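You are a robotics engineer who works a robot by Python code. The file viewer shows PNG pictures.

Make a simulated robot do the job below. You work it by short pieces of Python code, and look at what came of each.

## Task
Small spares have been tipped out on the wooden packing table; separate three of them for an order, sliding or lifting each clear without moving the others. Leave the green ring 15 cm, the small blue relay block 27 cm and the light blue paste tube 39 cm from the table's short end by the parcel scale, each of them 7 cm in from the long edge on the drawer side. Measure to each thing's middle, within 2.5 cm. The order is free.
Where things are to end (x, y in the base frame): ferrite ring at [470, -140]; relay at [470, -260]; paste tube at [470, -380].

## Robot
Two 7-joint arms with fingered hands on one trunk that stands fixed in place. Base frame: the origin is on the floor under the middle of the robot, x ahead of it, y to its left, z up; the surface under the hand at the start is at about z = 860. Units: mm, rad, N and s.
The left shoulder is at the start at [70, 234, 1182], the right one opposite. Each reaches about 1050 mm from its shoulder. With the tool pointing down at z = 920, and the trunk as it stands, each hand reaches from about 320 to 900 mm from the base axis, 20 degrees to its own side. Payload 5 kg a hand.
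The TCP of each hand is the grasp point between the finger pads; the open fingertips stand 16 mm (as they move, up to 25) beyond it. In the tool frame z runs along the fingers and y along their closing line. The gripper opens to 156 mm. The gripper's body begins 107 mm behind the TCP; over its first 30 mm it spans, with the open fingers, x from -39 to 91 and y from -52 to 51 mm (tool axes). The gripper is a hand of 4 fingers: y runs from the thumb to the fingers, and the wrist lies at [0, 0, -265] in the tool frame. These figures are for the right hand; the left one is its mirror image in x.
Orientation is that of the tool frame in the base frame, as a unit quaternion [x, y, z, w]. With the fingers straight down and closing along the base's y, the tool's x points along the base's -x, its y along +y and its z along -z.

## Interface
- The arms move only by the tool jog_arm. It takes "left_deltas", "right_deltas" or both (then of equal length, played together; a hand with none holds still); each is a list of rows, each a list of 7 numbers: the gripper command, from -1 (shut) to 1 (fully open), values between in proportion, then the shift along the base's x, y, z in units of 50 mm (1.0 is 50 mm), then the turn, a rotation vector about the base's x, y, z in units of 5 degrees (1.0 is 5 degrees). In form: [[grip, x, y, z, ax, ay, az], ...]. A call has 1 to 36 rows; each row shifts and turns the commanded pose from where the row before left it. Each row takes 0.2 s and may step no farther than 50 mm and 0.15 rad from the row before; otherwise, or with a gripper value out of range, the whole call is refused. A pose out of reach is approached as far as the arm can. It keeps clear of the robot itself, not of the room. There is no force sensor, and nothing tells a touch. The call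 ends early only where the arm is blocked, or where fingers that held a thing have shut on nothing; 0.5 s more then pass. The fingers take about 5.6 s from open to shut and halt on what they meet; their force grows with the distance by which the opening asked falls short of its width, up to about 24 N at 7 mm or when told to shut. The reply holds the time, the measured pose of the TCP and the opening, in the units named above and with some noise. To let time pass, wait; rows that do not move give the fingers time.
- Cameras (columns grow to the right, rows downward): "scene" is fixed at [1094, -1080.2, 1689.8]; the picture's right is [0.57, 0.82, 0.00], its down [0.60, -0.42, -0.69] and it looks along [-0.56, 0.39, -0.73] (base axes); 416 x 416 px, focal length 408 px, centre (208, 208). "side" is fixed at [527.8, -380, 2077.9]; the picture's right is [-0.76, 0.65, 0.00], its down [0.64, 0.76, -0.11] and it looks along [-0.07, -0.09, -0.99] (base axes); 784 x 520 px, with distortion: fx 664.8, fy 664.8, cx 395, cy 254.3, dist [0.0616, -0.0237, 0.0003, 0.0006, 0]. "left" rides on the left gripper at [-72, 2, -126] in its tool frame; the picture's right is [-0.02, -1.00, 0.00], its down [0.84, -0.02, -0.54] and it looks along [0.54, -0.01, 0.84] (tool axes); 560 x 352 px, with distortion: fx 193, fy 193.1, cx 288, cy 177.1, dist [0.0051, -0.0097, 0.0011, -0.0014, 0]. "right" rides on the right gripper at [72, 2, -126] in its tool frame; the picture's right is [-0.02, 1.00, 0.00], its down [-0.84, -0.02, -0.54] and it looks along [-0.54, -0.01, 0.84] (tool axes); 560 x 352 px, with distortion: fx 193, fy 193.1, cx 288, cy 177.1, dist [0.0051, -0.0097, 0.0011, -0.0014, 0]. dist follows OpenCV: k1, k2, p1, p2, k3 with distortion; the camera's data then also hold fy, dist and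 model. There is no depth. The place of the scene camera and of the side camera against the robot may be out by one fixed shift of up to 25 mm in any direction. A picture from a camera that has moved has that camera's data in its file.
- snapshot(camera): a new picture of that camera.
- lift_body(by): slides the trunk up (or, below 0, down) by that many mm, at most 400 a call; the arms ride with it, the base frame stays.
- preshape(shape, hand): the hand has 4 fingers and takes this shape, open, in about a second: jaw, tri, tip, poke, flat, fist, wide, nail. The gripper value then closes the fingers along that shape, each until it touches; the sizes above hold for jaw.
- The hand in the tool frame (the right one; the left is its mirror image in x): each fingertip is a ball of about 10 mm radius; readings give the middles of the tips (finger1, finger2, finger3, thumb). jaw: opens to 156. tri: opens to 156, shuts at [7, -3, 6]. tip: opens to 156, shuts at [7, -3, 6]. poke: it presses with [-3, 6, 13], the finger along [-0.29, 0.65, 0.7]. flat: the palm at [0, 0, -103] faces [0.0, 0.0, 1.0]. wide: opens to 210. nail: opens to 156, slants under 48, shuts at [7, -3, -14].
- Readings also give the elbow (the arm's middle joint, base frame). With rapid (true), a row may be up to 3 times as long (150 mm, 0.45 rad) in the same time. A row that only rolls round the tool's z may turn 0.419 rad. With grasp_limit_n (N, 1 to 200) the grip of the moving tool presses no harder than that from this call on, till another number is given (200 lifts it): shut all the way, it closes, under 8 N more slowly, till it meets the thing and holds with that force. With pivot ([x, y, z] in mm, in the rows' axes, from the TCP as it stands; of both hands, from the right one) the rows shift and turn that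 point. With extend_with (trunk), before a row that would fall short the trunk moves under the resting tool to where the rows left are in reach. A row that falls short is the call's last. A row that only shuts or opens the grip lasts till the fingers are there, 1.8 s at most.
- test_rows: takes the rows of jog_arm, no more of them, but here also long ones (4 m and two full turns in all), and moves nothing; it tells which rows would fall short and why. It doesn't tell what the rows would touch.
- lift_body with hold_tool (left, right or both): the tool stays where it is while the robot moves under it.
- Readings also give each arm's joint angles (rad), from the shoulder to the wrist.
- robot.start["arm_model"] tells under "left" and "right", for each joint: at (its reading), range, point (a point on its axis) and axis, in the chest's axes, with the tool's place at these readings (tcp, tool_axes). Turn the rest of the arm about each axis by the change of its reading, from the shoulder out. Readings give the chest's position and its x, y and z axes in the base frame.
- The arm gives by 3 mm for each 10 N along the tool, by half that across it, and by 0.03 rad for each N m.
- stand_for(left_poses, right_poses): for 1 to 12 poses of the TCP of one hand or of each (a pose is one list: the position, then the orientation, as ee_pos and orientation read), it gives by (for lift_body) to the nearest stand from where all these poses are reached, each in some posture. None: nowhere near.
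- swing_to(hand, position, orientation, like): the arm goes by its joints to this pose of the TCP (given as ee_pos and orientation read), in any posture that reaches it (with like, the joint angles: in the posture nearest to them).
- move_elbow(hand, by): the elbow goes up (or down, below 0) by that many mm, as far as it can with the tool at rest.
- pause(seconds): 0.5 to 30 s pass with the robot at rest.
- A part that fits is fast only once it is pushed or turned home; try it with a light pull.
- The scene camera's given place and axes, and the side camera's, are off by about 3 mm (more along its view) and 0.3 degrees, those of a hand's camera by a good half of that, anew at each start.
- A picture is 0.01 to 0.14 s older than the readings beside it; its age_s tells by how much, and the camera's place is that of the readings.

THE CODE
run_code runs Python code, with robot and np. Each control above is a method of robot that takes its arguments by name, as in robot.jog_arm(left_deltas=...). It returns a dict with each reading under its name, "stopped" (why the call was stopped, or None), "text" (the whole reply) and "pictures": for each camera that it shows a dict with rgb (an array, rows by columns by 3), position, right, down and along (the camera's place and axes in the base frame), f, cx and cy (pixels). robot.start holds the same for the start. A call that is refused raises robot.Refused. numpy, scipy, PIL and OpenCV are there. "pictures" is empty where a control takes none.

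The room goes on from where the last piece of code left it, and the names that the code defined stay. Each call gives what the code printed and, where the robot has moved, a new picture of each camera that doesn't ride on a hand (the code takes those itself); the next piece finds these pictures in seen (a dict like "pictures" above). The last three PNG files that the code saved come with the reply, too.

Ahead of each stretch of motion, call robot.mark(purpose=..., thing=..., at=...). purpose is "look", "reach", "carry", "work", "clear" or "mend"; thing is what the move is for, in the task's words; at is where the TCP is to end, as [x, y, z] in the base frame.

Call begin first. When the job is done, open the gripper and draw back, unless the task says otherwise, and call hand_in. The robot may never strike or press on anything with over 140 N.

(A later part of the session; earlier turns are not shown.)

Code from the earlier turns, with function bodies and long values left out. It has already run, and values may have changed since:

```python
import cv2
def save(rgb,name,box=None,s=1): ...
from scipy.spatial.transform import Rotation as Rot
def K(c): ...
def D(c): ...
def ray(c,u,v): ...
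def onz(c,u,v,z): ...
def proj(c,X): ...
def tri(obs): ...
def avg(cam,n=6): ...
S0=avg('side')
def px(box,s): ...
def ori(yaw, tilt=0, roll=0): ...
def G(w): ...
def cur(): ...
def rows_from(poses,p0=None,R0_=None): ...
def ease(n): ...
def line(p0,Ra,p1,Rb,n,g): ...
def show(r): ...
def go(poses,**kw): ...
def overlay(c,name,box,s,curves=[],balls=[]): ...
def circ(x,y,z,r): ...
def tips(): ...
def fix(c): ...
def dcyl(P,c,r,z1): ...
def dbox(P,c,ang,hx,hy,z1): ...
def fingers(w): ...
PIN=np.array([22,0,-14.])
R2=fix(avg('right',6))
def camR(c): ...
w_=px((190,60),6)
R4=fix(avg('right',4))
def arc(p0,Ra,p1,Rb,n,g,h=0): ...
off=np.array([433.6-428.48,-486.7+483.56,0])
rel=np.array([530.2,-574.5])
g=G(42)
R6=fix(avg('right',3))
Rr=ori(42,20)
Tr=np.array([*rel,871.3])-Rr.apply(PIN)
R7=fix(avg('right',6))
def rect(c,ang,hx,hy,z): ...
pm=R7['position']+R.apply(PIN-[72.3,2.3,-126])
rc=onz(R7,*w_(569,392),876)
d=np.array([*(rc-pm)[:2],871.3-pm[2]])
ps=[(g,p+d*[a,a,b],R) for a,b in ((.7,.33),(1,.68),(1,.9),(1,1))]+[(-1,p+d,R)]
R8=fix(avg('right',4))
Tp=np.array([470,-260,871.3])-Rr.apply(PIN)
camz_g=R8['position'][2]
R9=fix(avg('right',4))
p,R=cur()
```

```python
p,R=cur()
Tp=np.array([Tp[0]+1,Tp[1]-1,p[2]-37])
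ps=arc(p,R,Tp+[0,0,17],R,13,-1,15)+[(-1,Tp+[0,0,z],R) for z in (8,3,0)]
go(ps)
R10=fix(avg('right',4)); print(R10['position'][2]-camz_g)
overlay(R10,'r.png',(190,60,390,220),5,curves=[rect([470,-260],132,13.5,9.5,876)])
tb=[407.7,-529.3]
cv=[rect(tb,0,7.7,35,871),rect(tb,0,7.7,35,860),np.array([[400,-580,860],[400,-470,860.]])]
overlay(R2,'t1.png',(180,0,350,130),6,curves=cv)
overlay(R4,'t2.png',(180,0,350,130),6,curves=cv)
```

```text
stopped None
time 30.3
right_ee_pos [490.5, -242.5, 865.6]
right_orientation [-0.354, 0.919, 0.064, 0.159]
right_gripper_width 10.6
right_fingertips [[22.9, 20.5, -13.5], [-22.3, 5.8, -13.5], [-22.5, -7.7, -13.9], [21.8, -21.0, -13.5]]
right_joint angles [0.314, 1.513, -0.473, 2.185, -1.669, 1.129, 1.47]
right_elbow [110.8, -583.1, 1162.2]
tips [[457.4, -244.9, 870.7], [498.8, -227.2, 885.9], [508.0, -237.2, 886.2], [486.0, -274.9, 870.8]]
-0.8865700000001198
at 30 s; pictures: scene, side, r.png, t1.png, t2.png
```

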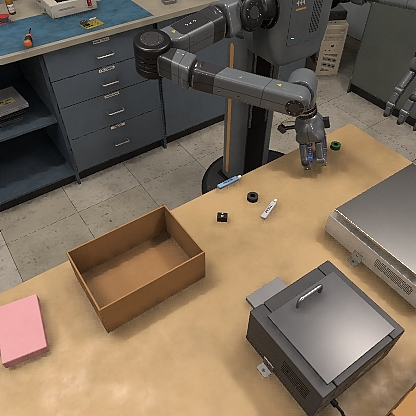

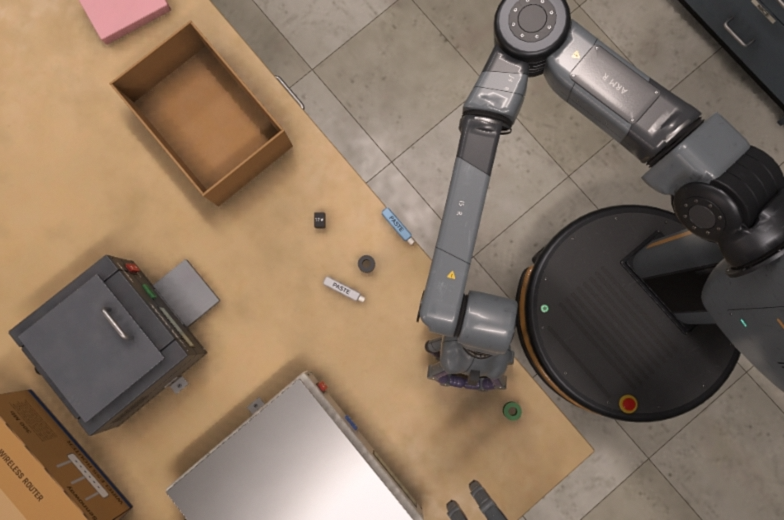

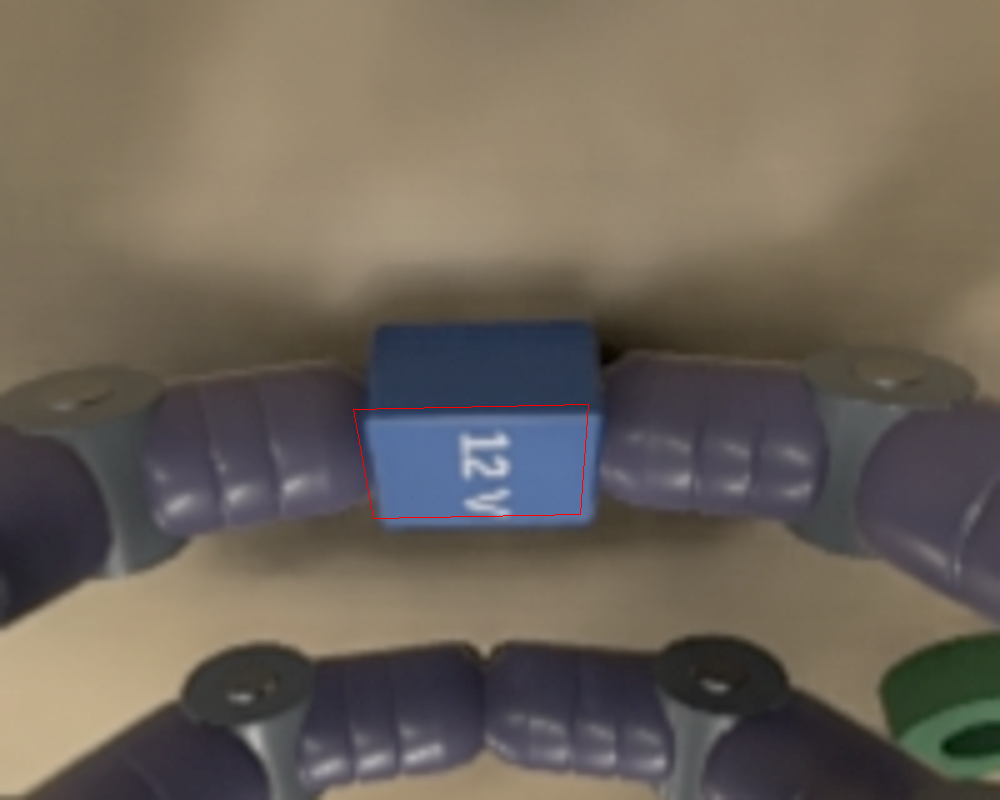

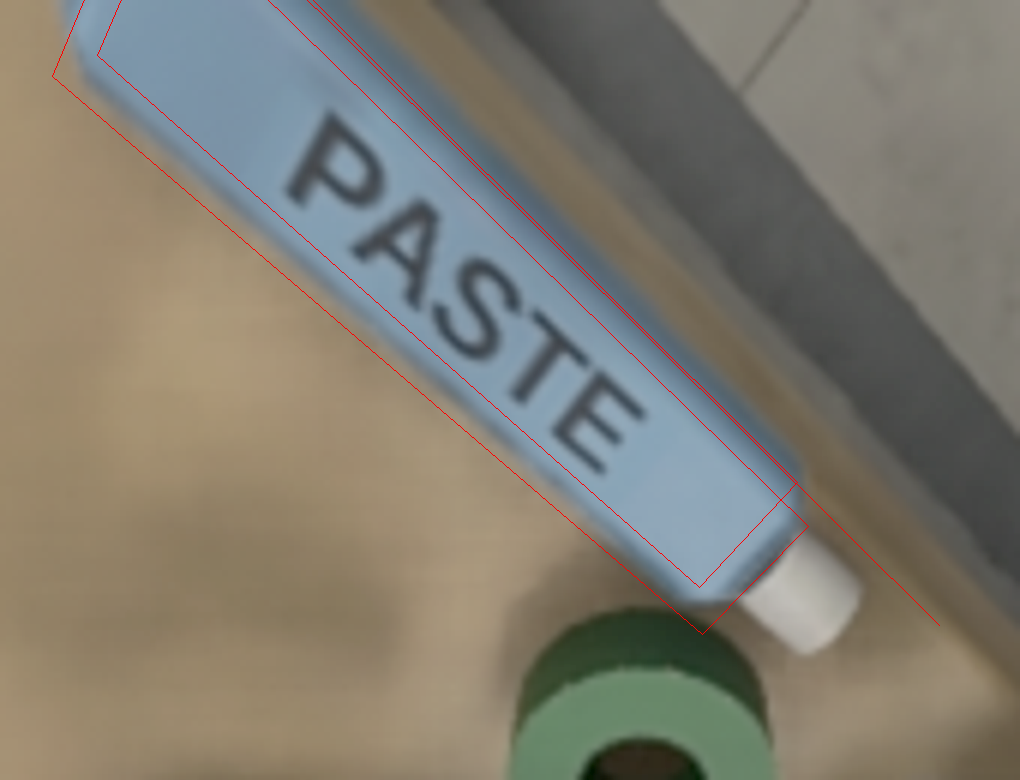

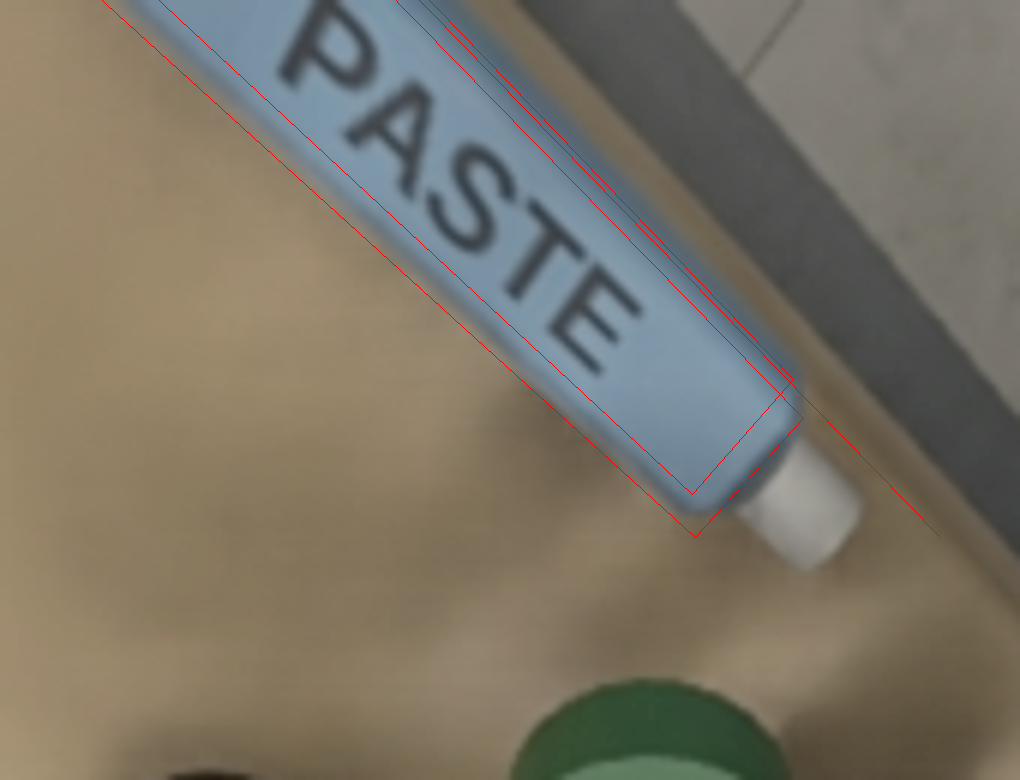

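```python
p,R=cur()
Rt=ori(90); Tt=np.array([407.3,-528.5,856.3])
print(robot.test_rows(right_deltas=rows_from([(G(40),p+[0,0,35],R),(G(30),Tt+[0,0,30],Rt),(G(30),Tt,Rt),(G(30),[470,-383,856],Rt)]))['text'])
robot.mark(purpose='clear',thing='small blue relay block',at=(p+[0,0,35]).round().tolist())
g=G(40)
go([(g,p,R),(g,p+[0,0,6],R),(g,p+[0,0,19],R),(g,p+[0,-1,35],R)])
R11=fix(avg('right',3))
overlay(R11,'r0.png',(190,60,390,220),4,curves=[rect([470,-260],132,13.5,9.5,876)])
robot.mark(purpose='reach',thing='light blue paste tube',at=Tt.round().tolist())
p,R=cur(); g=G(30)
go(arc(p,R,Tt+[0,0,28],Rt,13,g,22))
R12=fix(avg('right',6))
tb=[407.3,-529.3]
cv=[rect(tb,0,7.7,35,868),np.array([[400,-600,860],[400,-440,860.]])]
overlay(R12,'r.png',(190,60,390,220),6,balls=tips(),curves=cv)
```

```text
every row is in reach
right fingertips at the last pose, as now bent (base frame): [[448.0, -406.0, 869.0], [463.0, -362.0, 870.0], [477.0, -362.0, 870.0], [490.0, -406.0, 870.0]]
stopped None
time 33.0
right_ee_pos [490.4, -244.8, 902.4]
right_orientation [-0.354, 0.919, 0.064, 0.159]
right_gripper_width 39.1
right_fingertips [[22.9, 28.7, -13.1], [-22.9, 28.3, -13.4], [-22.2, -29.2, -14.2], [22.6, -30.4, -13.9]]
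right_joint angles [0.353, 1.546, -0.435, 2.197, -1.597, 1.175, 1.466]
right_elbow [105.9, -583.4, 1171.8]
tips [[451.9, -241.0, 907.1], [484.1, -212.5, 922.9], [522.0, -255.7, 923.1], [491.6, -284.8, 907.7]]
stopped None
time 36.3
right_ee_pos [405.1, -528.6, 881.7]
right_orientation [-0.707, 0.707, -0.003, 0.002]
right_gripper_width 30.0
right_fingertips [[21.7, 25.2, -13.7], [-21.2, 23.0, -13.8], [-22.5, -23.2, -14.5], [22.0, -24.7, -13.6]]
right_joint angles [0.499, 2.072, -0.894, 1.948, -1.255, 1.115, -0.028]
right_elbow [18.0, -553.5, 1320.8]
tips [[379.8, -550.3, 895.3], [382.0, -507.4, 895.3], [428.2, -506.1, 896.3], [429.7, -550.6, 895.5]]
at 36 s; pictures: scene, side, r0.png, r.png
```

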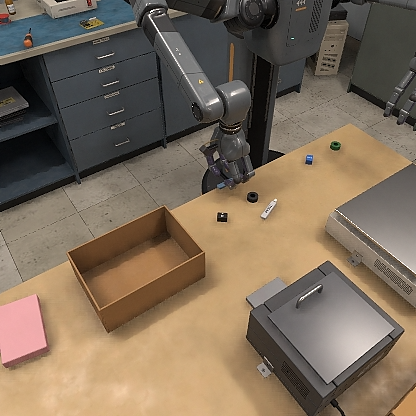

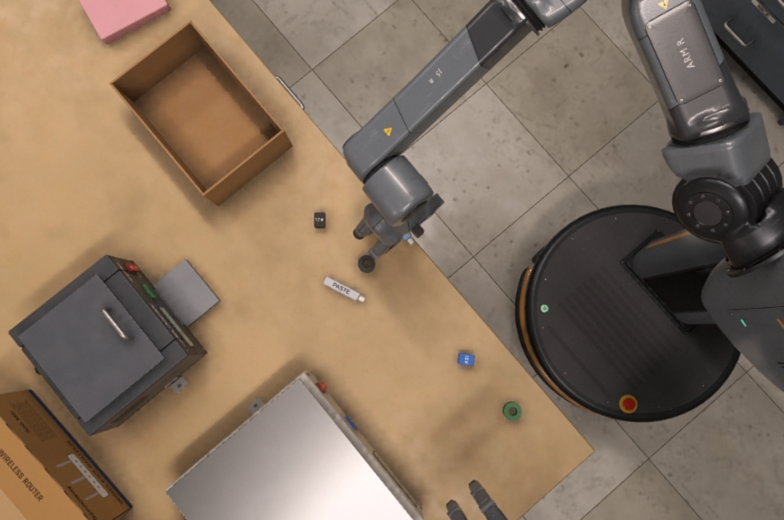

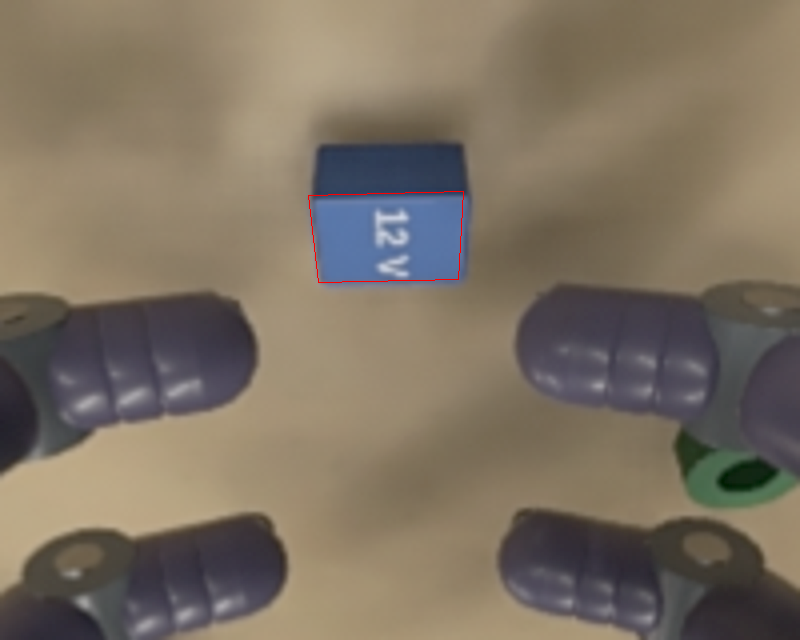

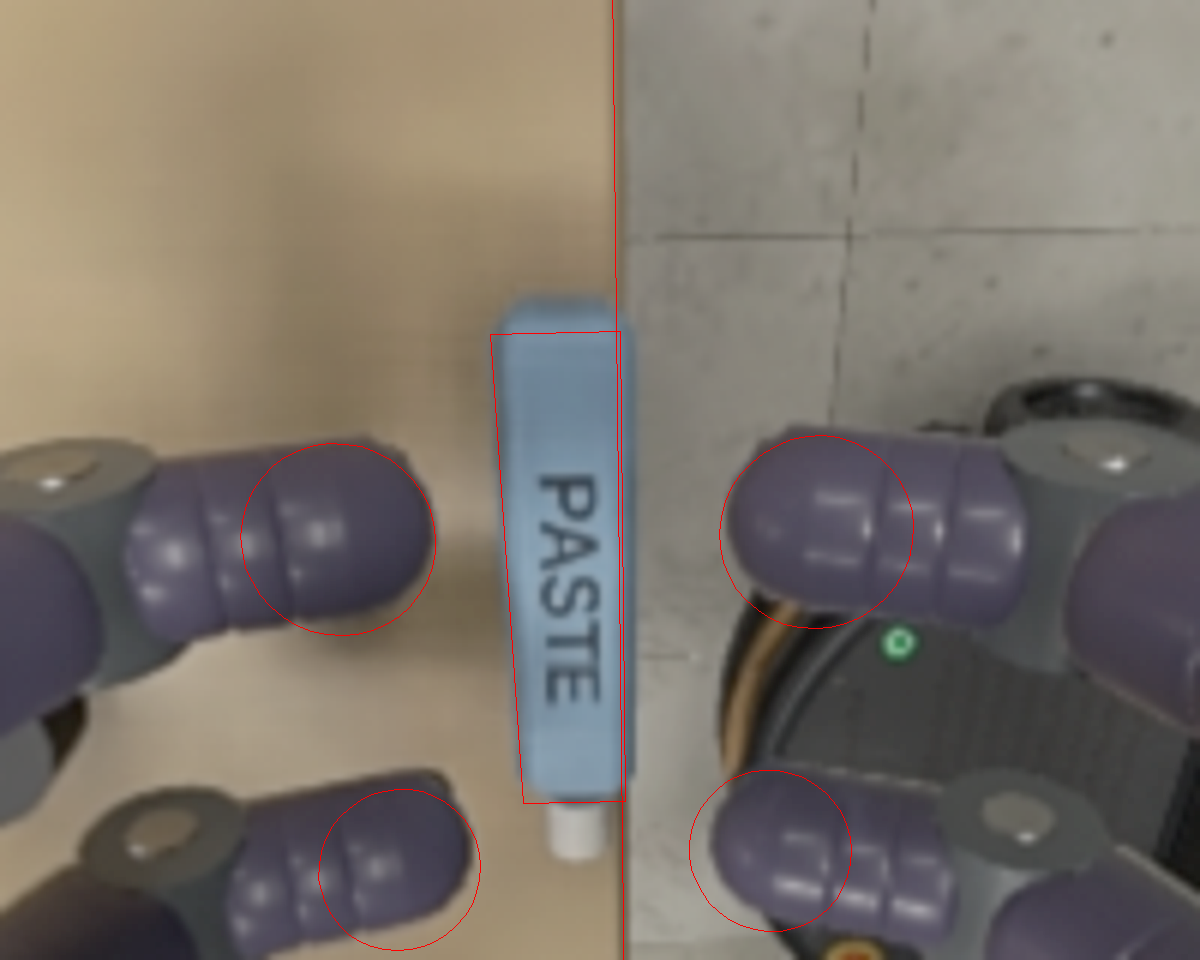

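```python
p,R=cur()
pm=R12['position']+R.apply(np.array([0,0,-14])-[72.3,2.3,-126]); print(pm,p+R.apply([0,0,-14]))
t_=px((180,0),6)
# corners of the lettering on the tube top: P foot, P head, E foot-end, E head-end
for a,b,c in [((286,189),(279,78),(541,476)),((331,112),(322,-3),(594,475)),((604,475),(598,375),(547,704)),((646,414),(642,314),(600,704))]:
    print(tri([(R2,*t_(*a)),(R4,*t_(*b)),(R12,*w_(*c))]))
print([onz(R12,*w_(*q),866) for q in [(492,345),(636,345),(517,775),(634,775),(564,298),(576,797),(577,858)]])
print(onz(R12,*w_(581,527),pm[2]),onz(R12,*w_(591,848),pm[2]))
```

```text
[ 404.69 -529.32  895.01] [ 405.   -528.58  895.7 ]
(array([ 410.6 , -546.36,  868.54]), [array([1.5, 1.2]), array([-1.2, -3.2]), array([-1. ,  0.4])])
(array([ 403.82, -546.23,  868.04]), [array([1.3, 1.5]), array([-0.9, -3.4]), array([-0.9,  0.3])])
(array([ 410.97, -511.58,  867.41]), [array([0.5, 0.5]), array([-0.3, -1.1]), array([-0.3,  0.1])])
(array([ 403.6 , -512.32,  868.97]), [array([0.7, 0.8]), array([-0.3, -1.9]), array([-0.6,  0.2])])
[array([ 415.14, -562.46,  866.  ]), array([ 397.75, -562.09,  866.  ]), array([ 415.86, -498.15,  866.  ]), array([ 398.21, -497.8 ,  866.  ]), array([ 406.24, -567.78,  866.  ]), array([ 407.08, -493.82,  866.  ]), array([ 407.29, -481.71,  866.  ])]
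[ 404.35 -551.4   895.01] [ 404.32 -507.92  895.01]
at 36 s; pictures: none, as the robot has not moved
```

```python
d=np.array([2.8,0.5,-25.5])
ps=[(g,p+d*[a,a,b],R) for a,b in ((.7,.33),(1,.68),(1,.9),(1,1))]+[(-1,p+d,R)]
go(ps,grasp_limit_n=6)
R13=fix(avg('right',5)); p,R=cur()
print(R13['position']+R.apply(np.array([0,0,-14])-[72.3,2.3,-126]))
overlay(R13,'r.png',(190,70,390,230),6,curves=[rect([406.7,-531],0,8.7,36,866)])
c=avg('scene',4); save(c['rgb'],'c.png',(195,140,275,210),10)
```

```text
stopped None
time 38.6
right_ee_pos [409.4, -527.1, 855.1]
right_orientation [-0.707, 0.707, -0.003, 0.002]
right_gripper_width 14.9
right_fingertips [[22.5, 15.3, -13.6], [-22.2, 15.6, -14.0], [-21.6, -16.3, -13.0], [22.3, -17.4, -13.3]]
right_joint angles [0.485, 2.023, -0.911, 1.93, -1.299, 1.089, -0.007]
right_elbow [25.8, -562.4, 1306.1]
tips [[394.0, -549.6, 868.6], [393.7, -504.9, 869.0], [425.6, -505.5, 868.2], [426.7, -549.4, 868.6]]
[ 406.29 -527.42  869.91]
at 39 s; pictures: scene, side, r.png, c.png
```

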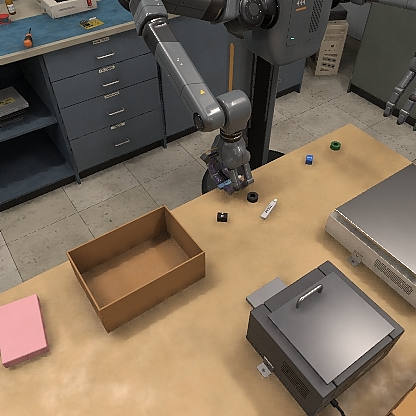

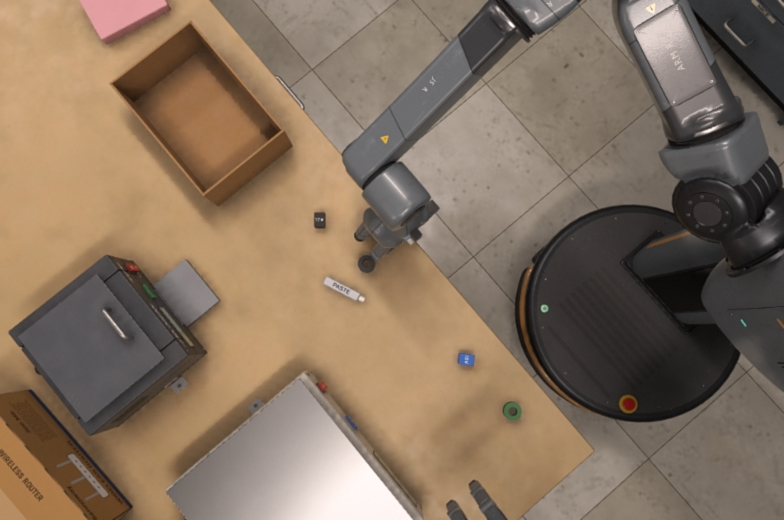

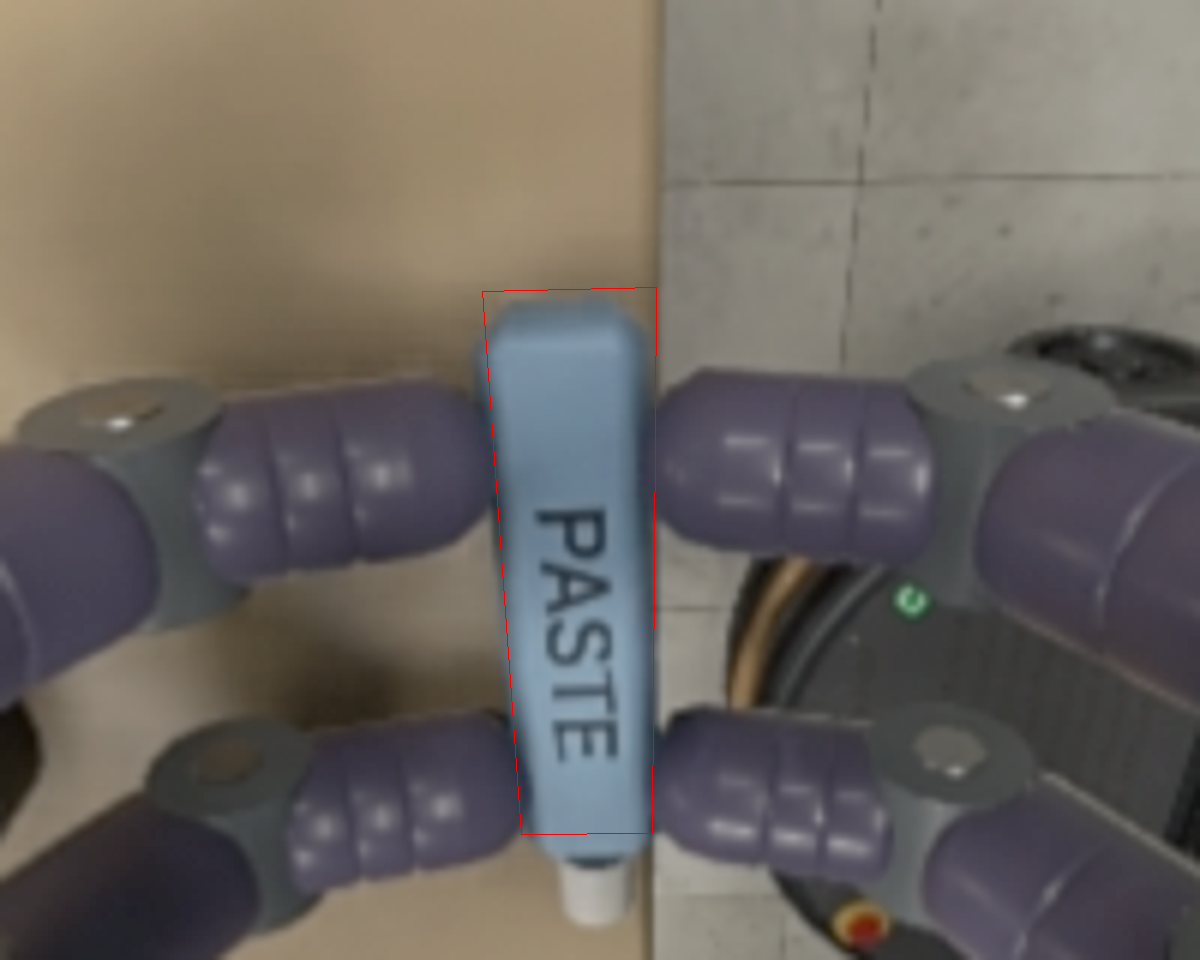

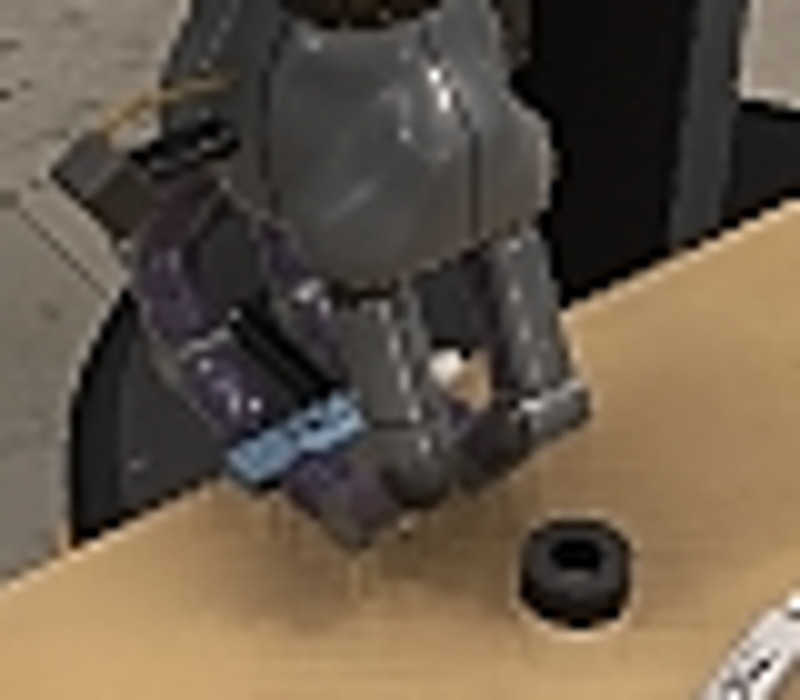

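```python
Tp=np.array([470,-381.,856])
robot.mark(purpose='carry',thing='light blue paste tube',at=Tp.tolist())
p,R=cur(); camz_g=R13['position'][2]
go([(-1,p+np.array(d),R) for d in [(5,1,2),(12,5,7),(18,12,15),(23,22,23)]])
R14=fix(avg('right',4))
overlay(R14,'r.png',(190,70,390,230),6)
```

```text
stopped None
time 39.8
right_ee_pos [432.1, -506.0, 878.9]
right_orientation [-0.707, 0.707, -0.004, 0.001]
right_gripper_width 14.8
right_fingertips [[22.5, 15.3, -13.6], [-22.2, 15.6, -14.0], [-21.6, -16.3, -13.0], [22.3, -17.4, -13.3]]
right_joint angles [0.464, 1.969, -0.792, 1.923, -1.323, 1.182, 0.065]
right_elbow [38.6, -568.3, 1296.5]
tips [[416.7, -528.4, 892.5], [416.4, -483.7, 892.7], [448.3, -484.3, 891.9], [449.4, -528.2, 892.4]]
at 40 s; pictures: scene, side, r.png
```

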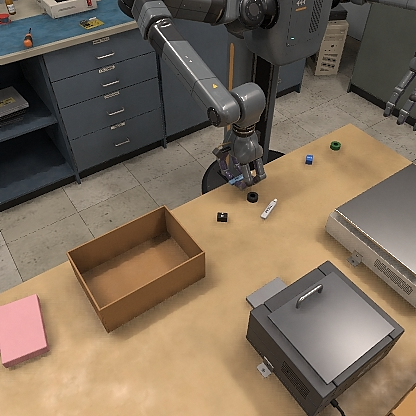

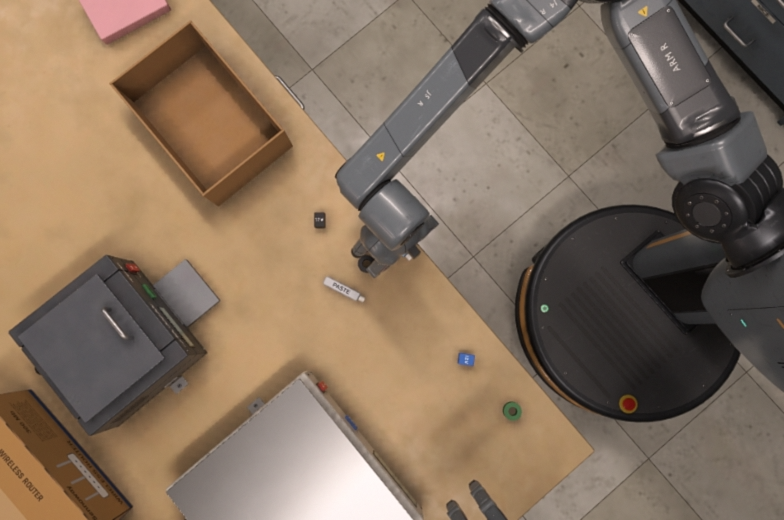

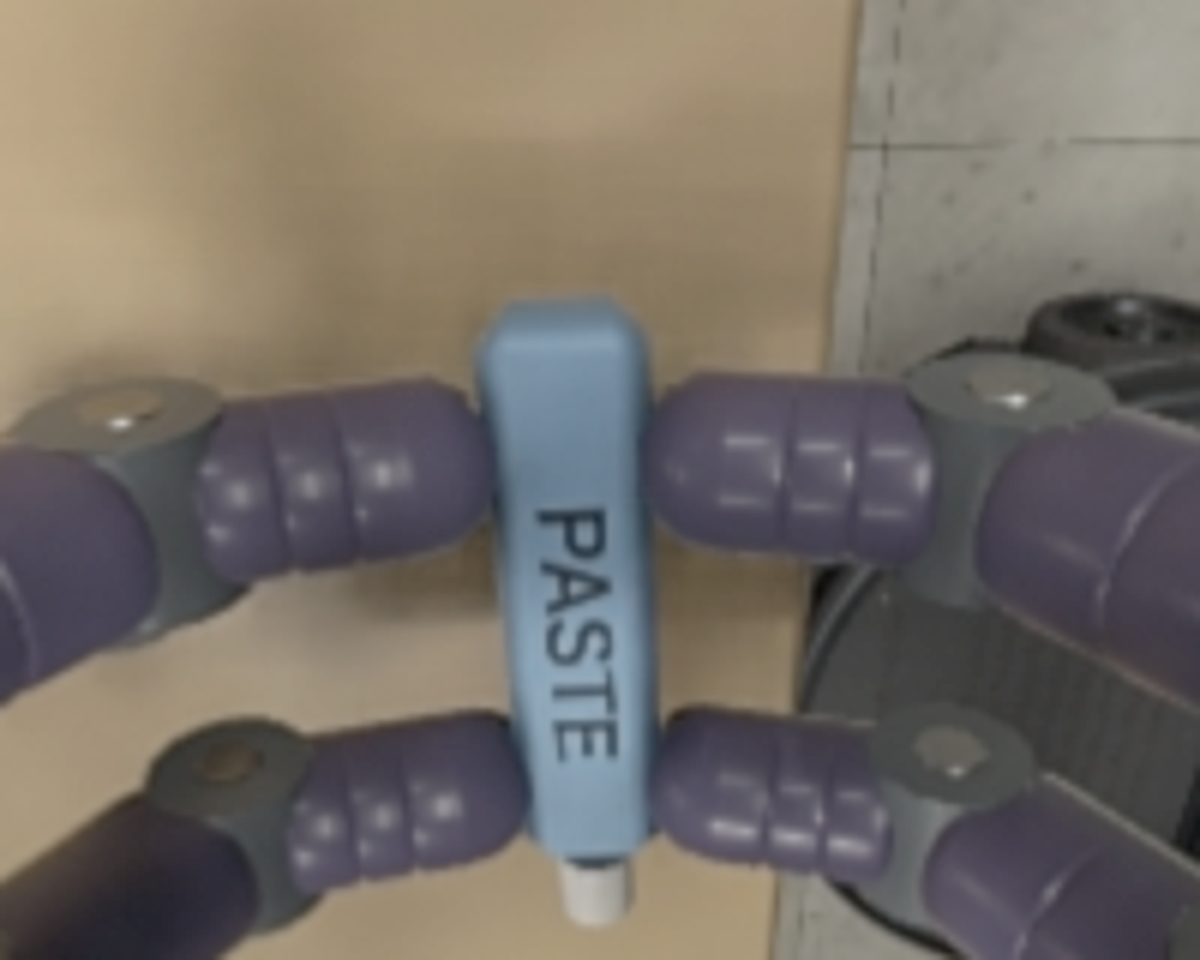

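```python
p,R=cur()
Tp=np.array([470.5,-381,p[2]-23])
ps=arc(p,R,Tp+[0,0,13],R,7,-1,8)+[(-1,Tp+[0,0,z],R) for z in (6,2,0)]
go(ps)
R15=fix(avg('right',4)); print(R15['position'][2]-camz_g)
overlay(R15,'r.png',(190,70,390,230),5,curves=[rect([470,-380],0,8.7,42,866)])
```

```text
stopped None
time 42.1
right_ee_pos [471.9, -381.1, 857.3]
right_orientation [-0.707, 0.707, -0.004, 0.001]
right_gripper_width 14.8
right_fingertips [[22.5, 15.3, -13.6], [-22.2, 15.6, -14.0], [-21.6, -16.3, -13.0], [22.3, -17.4, -13.3]]
right_joint angles [0.347, 1.574, -0.489, 1.993, -1.63, 1.436, 0.426]
right_elbow [99.9, -586.9, 1176.4]
tips [[456.5, -403.5, 870.9], [456.2, -358.8, 871.1], [488.1, -359.4, 870.3], [489.2, -403.3, 870.8]]
0.5984700000000203
at 42 s; pictures: scene, side, r.png
```

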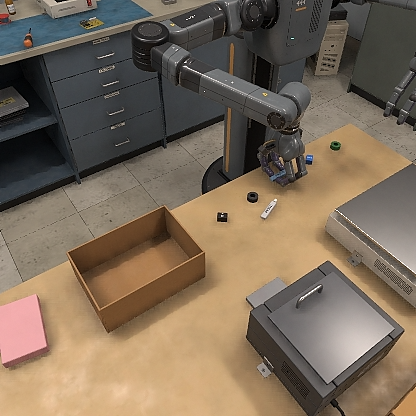

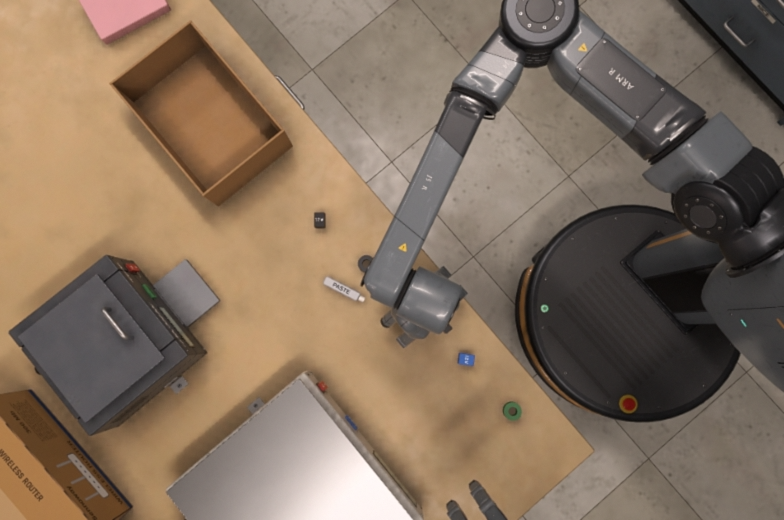

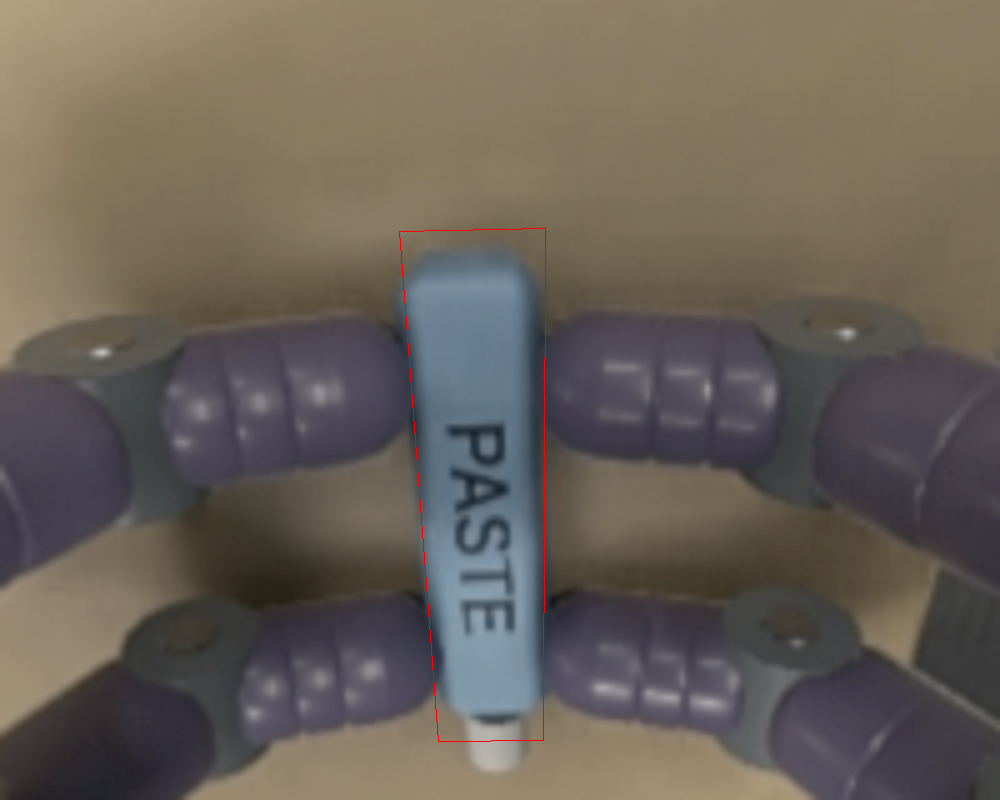

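```python
p,R=cur(); E=np.array([390,-450,1030.])
robot.mark(purpose='clear',thing='light blue paste tube',at=E.tolist())
g=G(32)
ps=[(g,p,R),(g,p+[0,0,6],R),(g,p+[0,0,19],R),(g,p+[0,0,38],R),(g,p+[-4,-3,58],R)]
a=p+[-4,-3,58]
ps+=[(1,a+(E-a)*s,R) for s in (.14,.29,.44,.59,.73,.85,.94,1)]
go(ps)
S1=avg('side'); R16=fix(avg('right',4)); L1=avg('left',4)
tg=[(470,-140,873),(470,-260,876),(470,-380,870)]
def blob(c,test,near,z,rad):
    hsv=cv2.cvtColor(c['rgb'],cv2.COLOR_RGB2HSV).astype(int); m=test(hsv[...,0],hsv[...,1],hsv[...,2])
    u0,v0=proj(c,[*near,z])[0]; vv,uu=np.nonzero(m); k=np.hypot(uu-u0,vv-v0)<rad
    return onz(c,uu[k].mean(),vv[k].mean(),z),k.sum()
green=lambda h,s,v:(h>45)&(h<85)&(s>60); blue=lambda h,s,v:(h>95)&(h<125)&(s>40)
dark=lambda h,s,v:v<85; grey=lambda h,s,v:(s<40)&(v>130)
print('side camera + offset:',blob(S1,green,tg[0][:2],873,20)[0]+off,blob(S1,blue,tg[1][:2],876,20)[0]+off,blob(S1,blue,tg[2][:2],870,30)[0]+off)
for n,t,xy,rad in [('black ring',dark,(491,-505),14),('black relay',dark,(505,-621),14),('grey tube',grey,(553,-497),28)]:
    print(n,blob(S1,t,xy,872,rad)[0]-blob(S0,t,xy,872,rad)[0])
overlay(R16,'r.png',(0,0,560,352),2,curves=[circ(*t,25) for t in tg])
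overlay(L1,'l.png',(0,0,560,352),2,curves=[circ(*t,25) for t in tg])
overlay(S1,'side.png',(290,190,610,470),3,curves=[circ(*(np.array(t)-off),25) for t in tg])
```

```text
stopped None
time 45.9
right_ee_pos [387.7, -448.0, 1029.5]
right_orientation [-0.707, 0.707, -0.004, 0.003]
right_gripper_width 155.5
right_fingertips [[22.8, 88.0, 6.0], [-22.4, 87.4, 6.3], [-22.0, -87.8, 5.4], [21.9, -87.7, 5.9]]
right_joint angles [0.717, 2.157, -0.689, 2.108, -1.143, 1.442, 0.126]
right_elbow [-27.3, -538.5, 1333.8]
tips [[299.8, -470.8, 1022.7], [300.4, -425.6, 1022.3], [475.5, -426.0, 1024.9], [475.5, -469.9, 1024.5]]
side camera + offset: [ 467.38 -140.71  873.  ] [ 470.74 -261.37  876.  ] [ 470.5  -382.79  870.  ]
black ring [-0.29  0.2   0.  ]
black relay [0.16 0.01 0.  ]
grey tube [ 0.09 -0.16  0.  ]
at 46 s; pictures: scene, side, r.png, l.png, side.png
```

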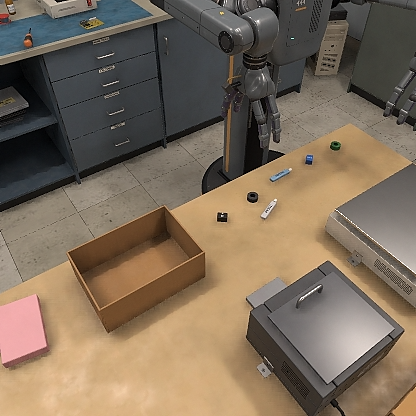

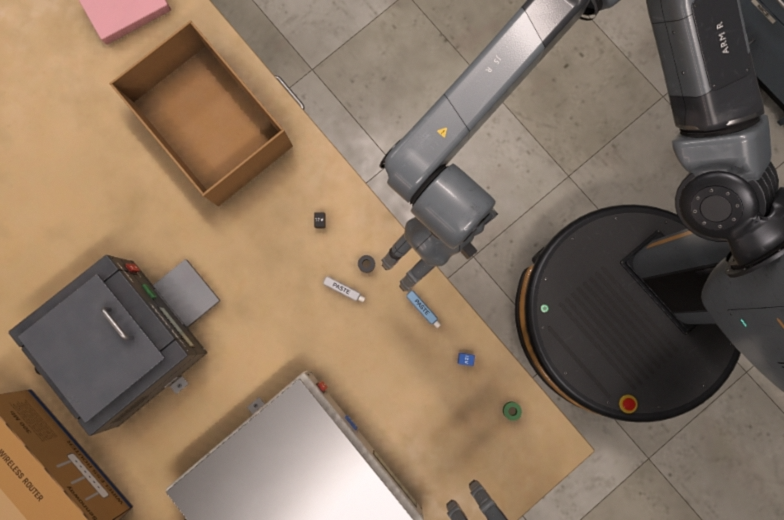

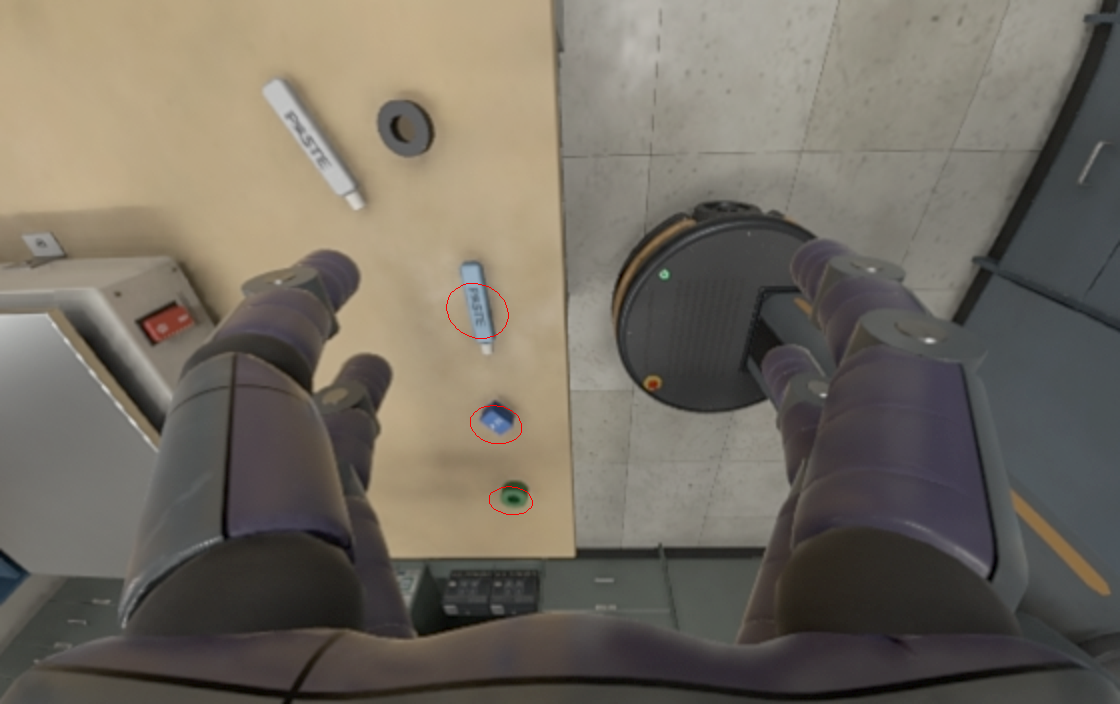

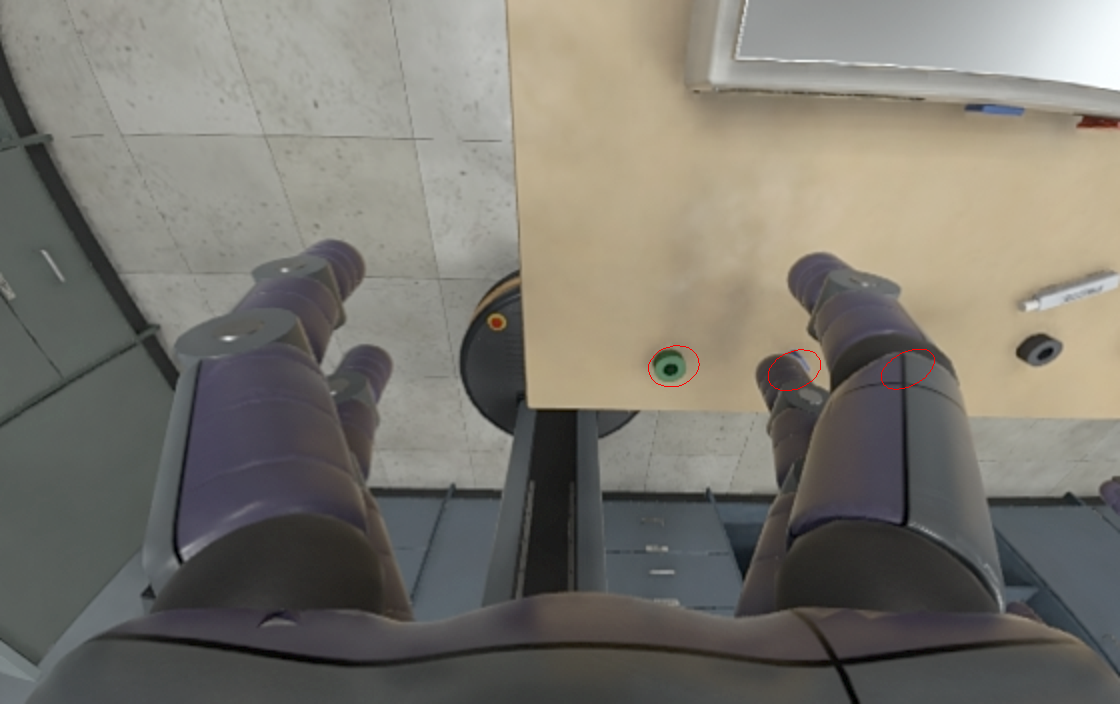

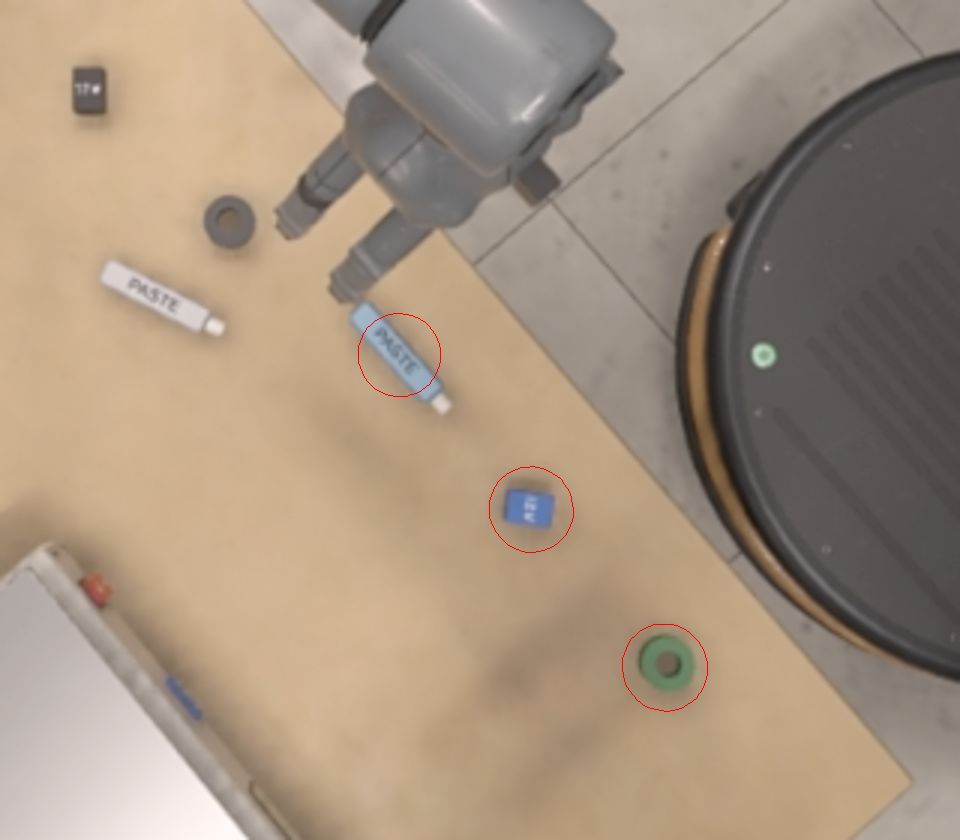

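Request:
hand_in()

```text
Handed in.
```

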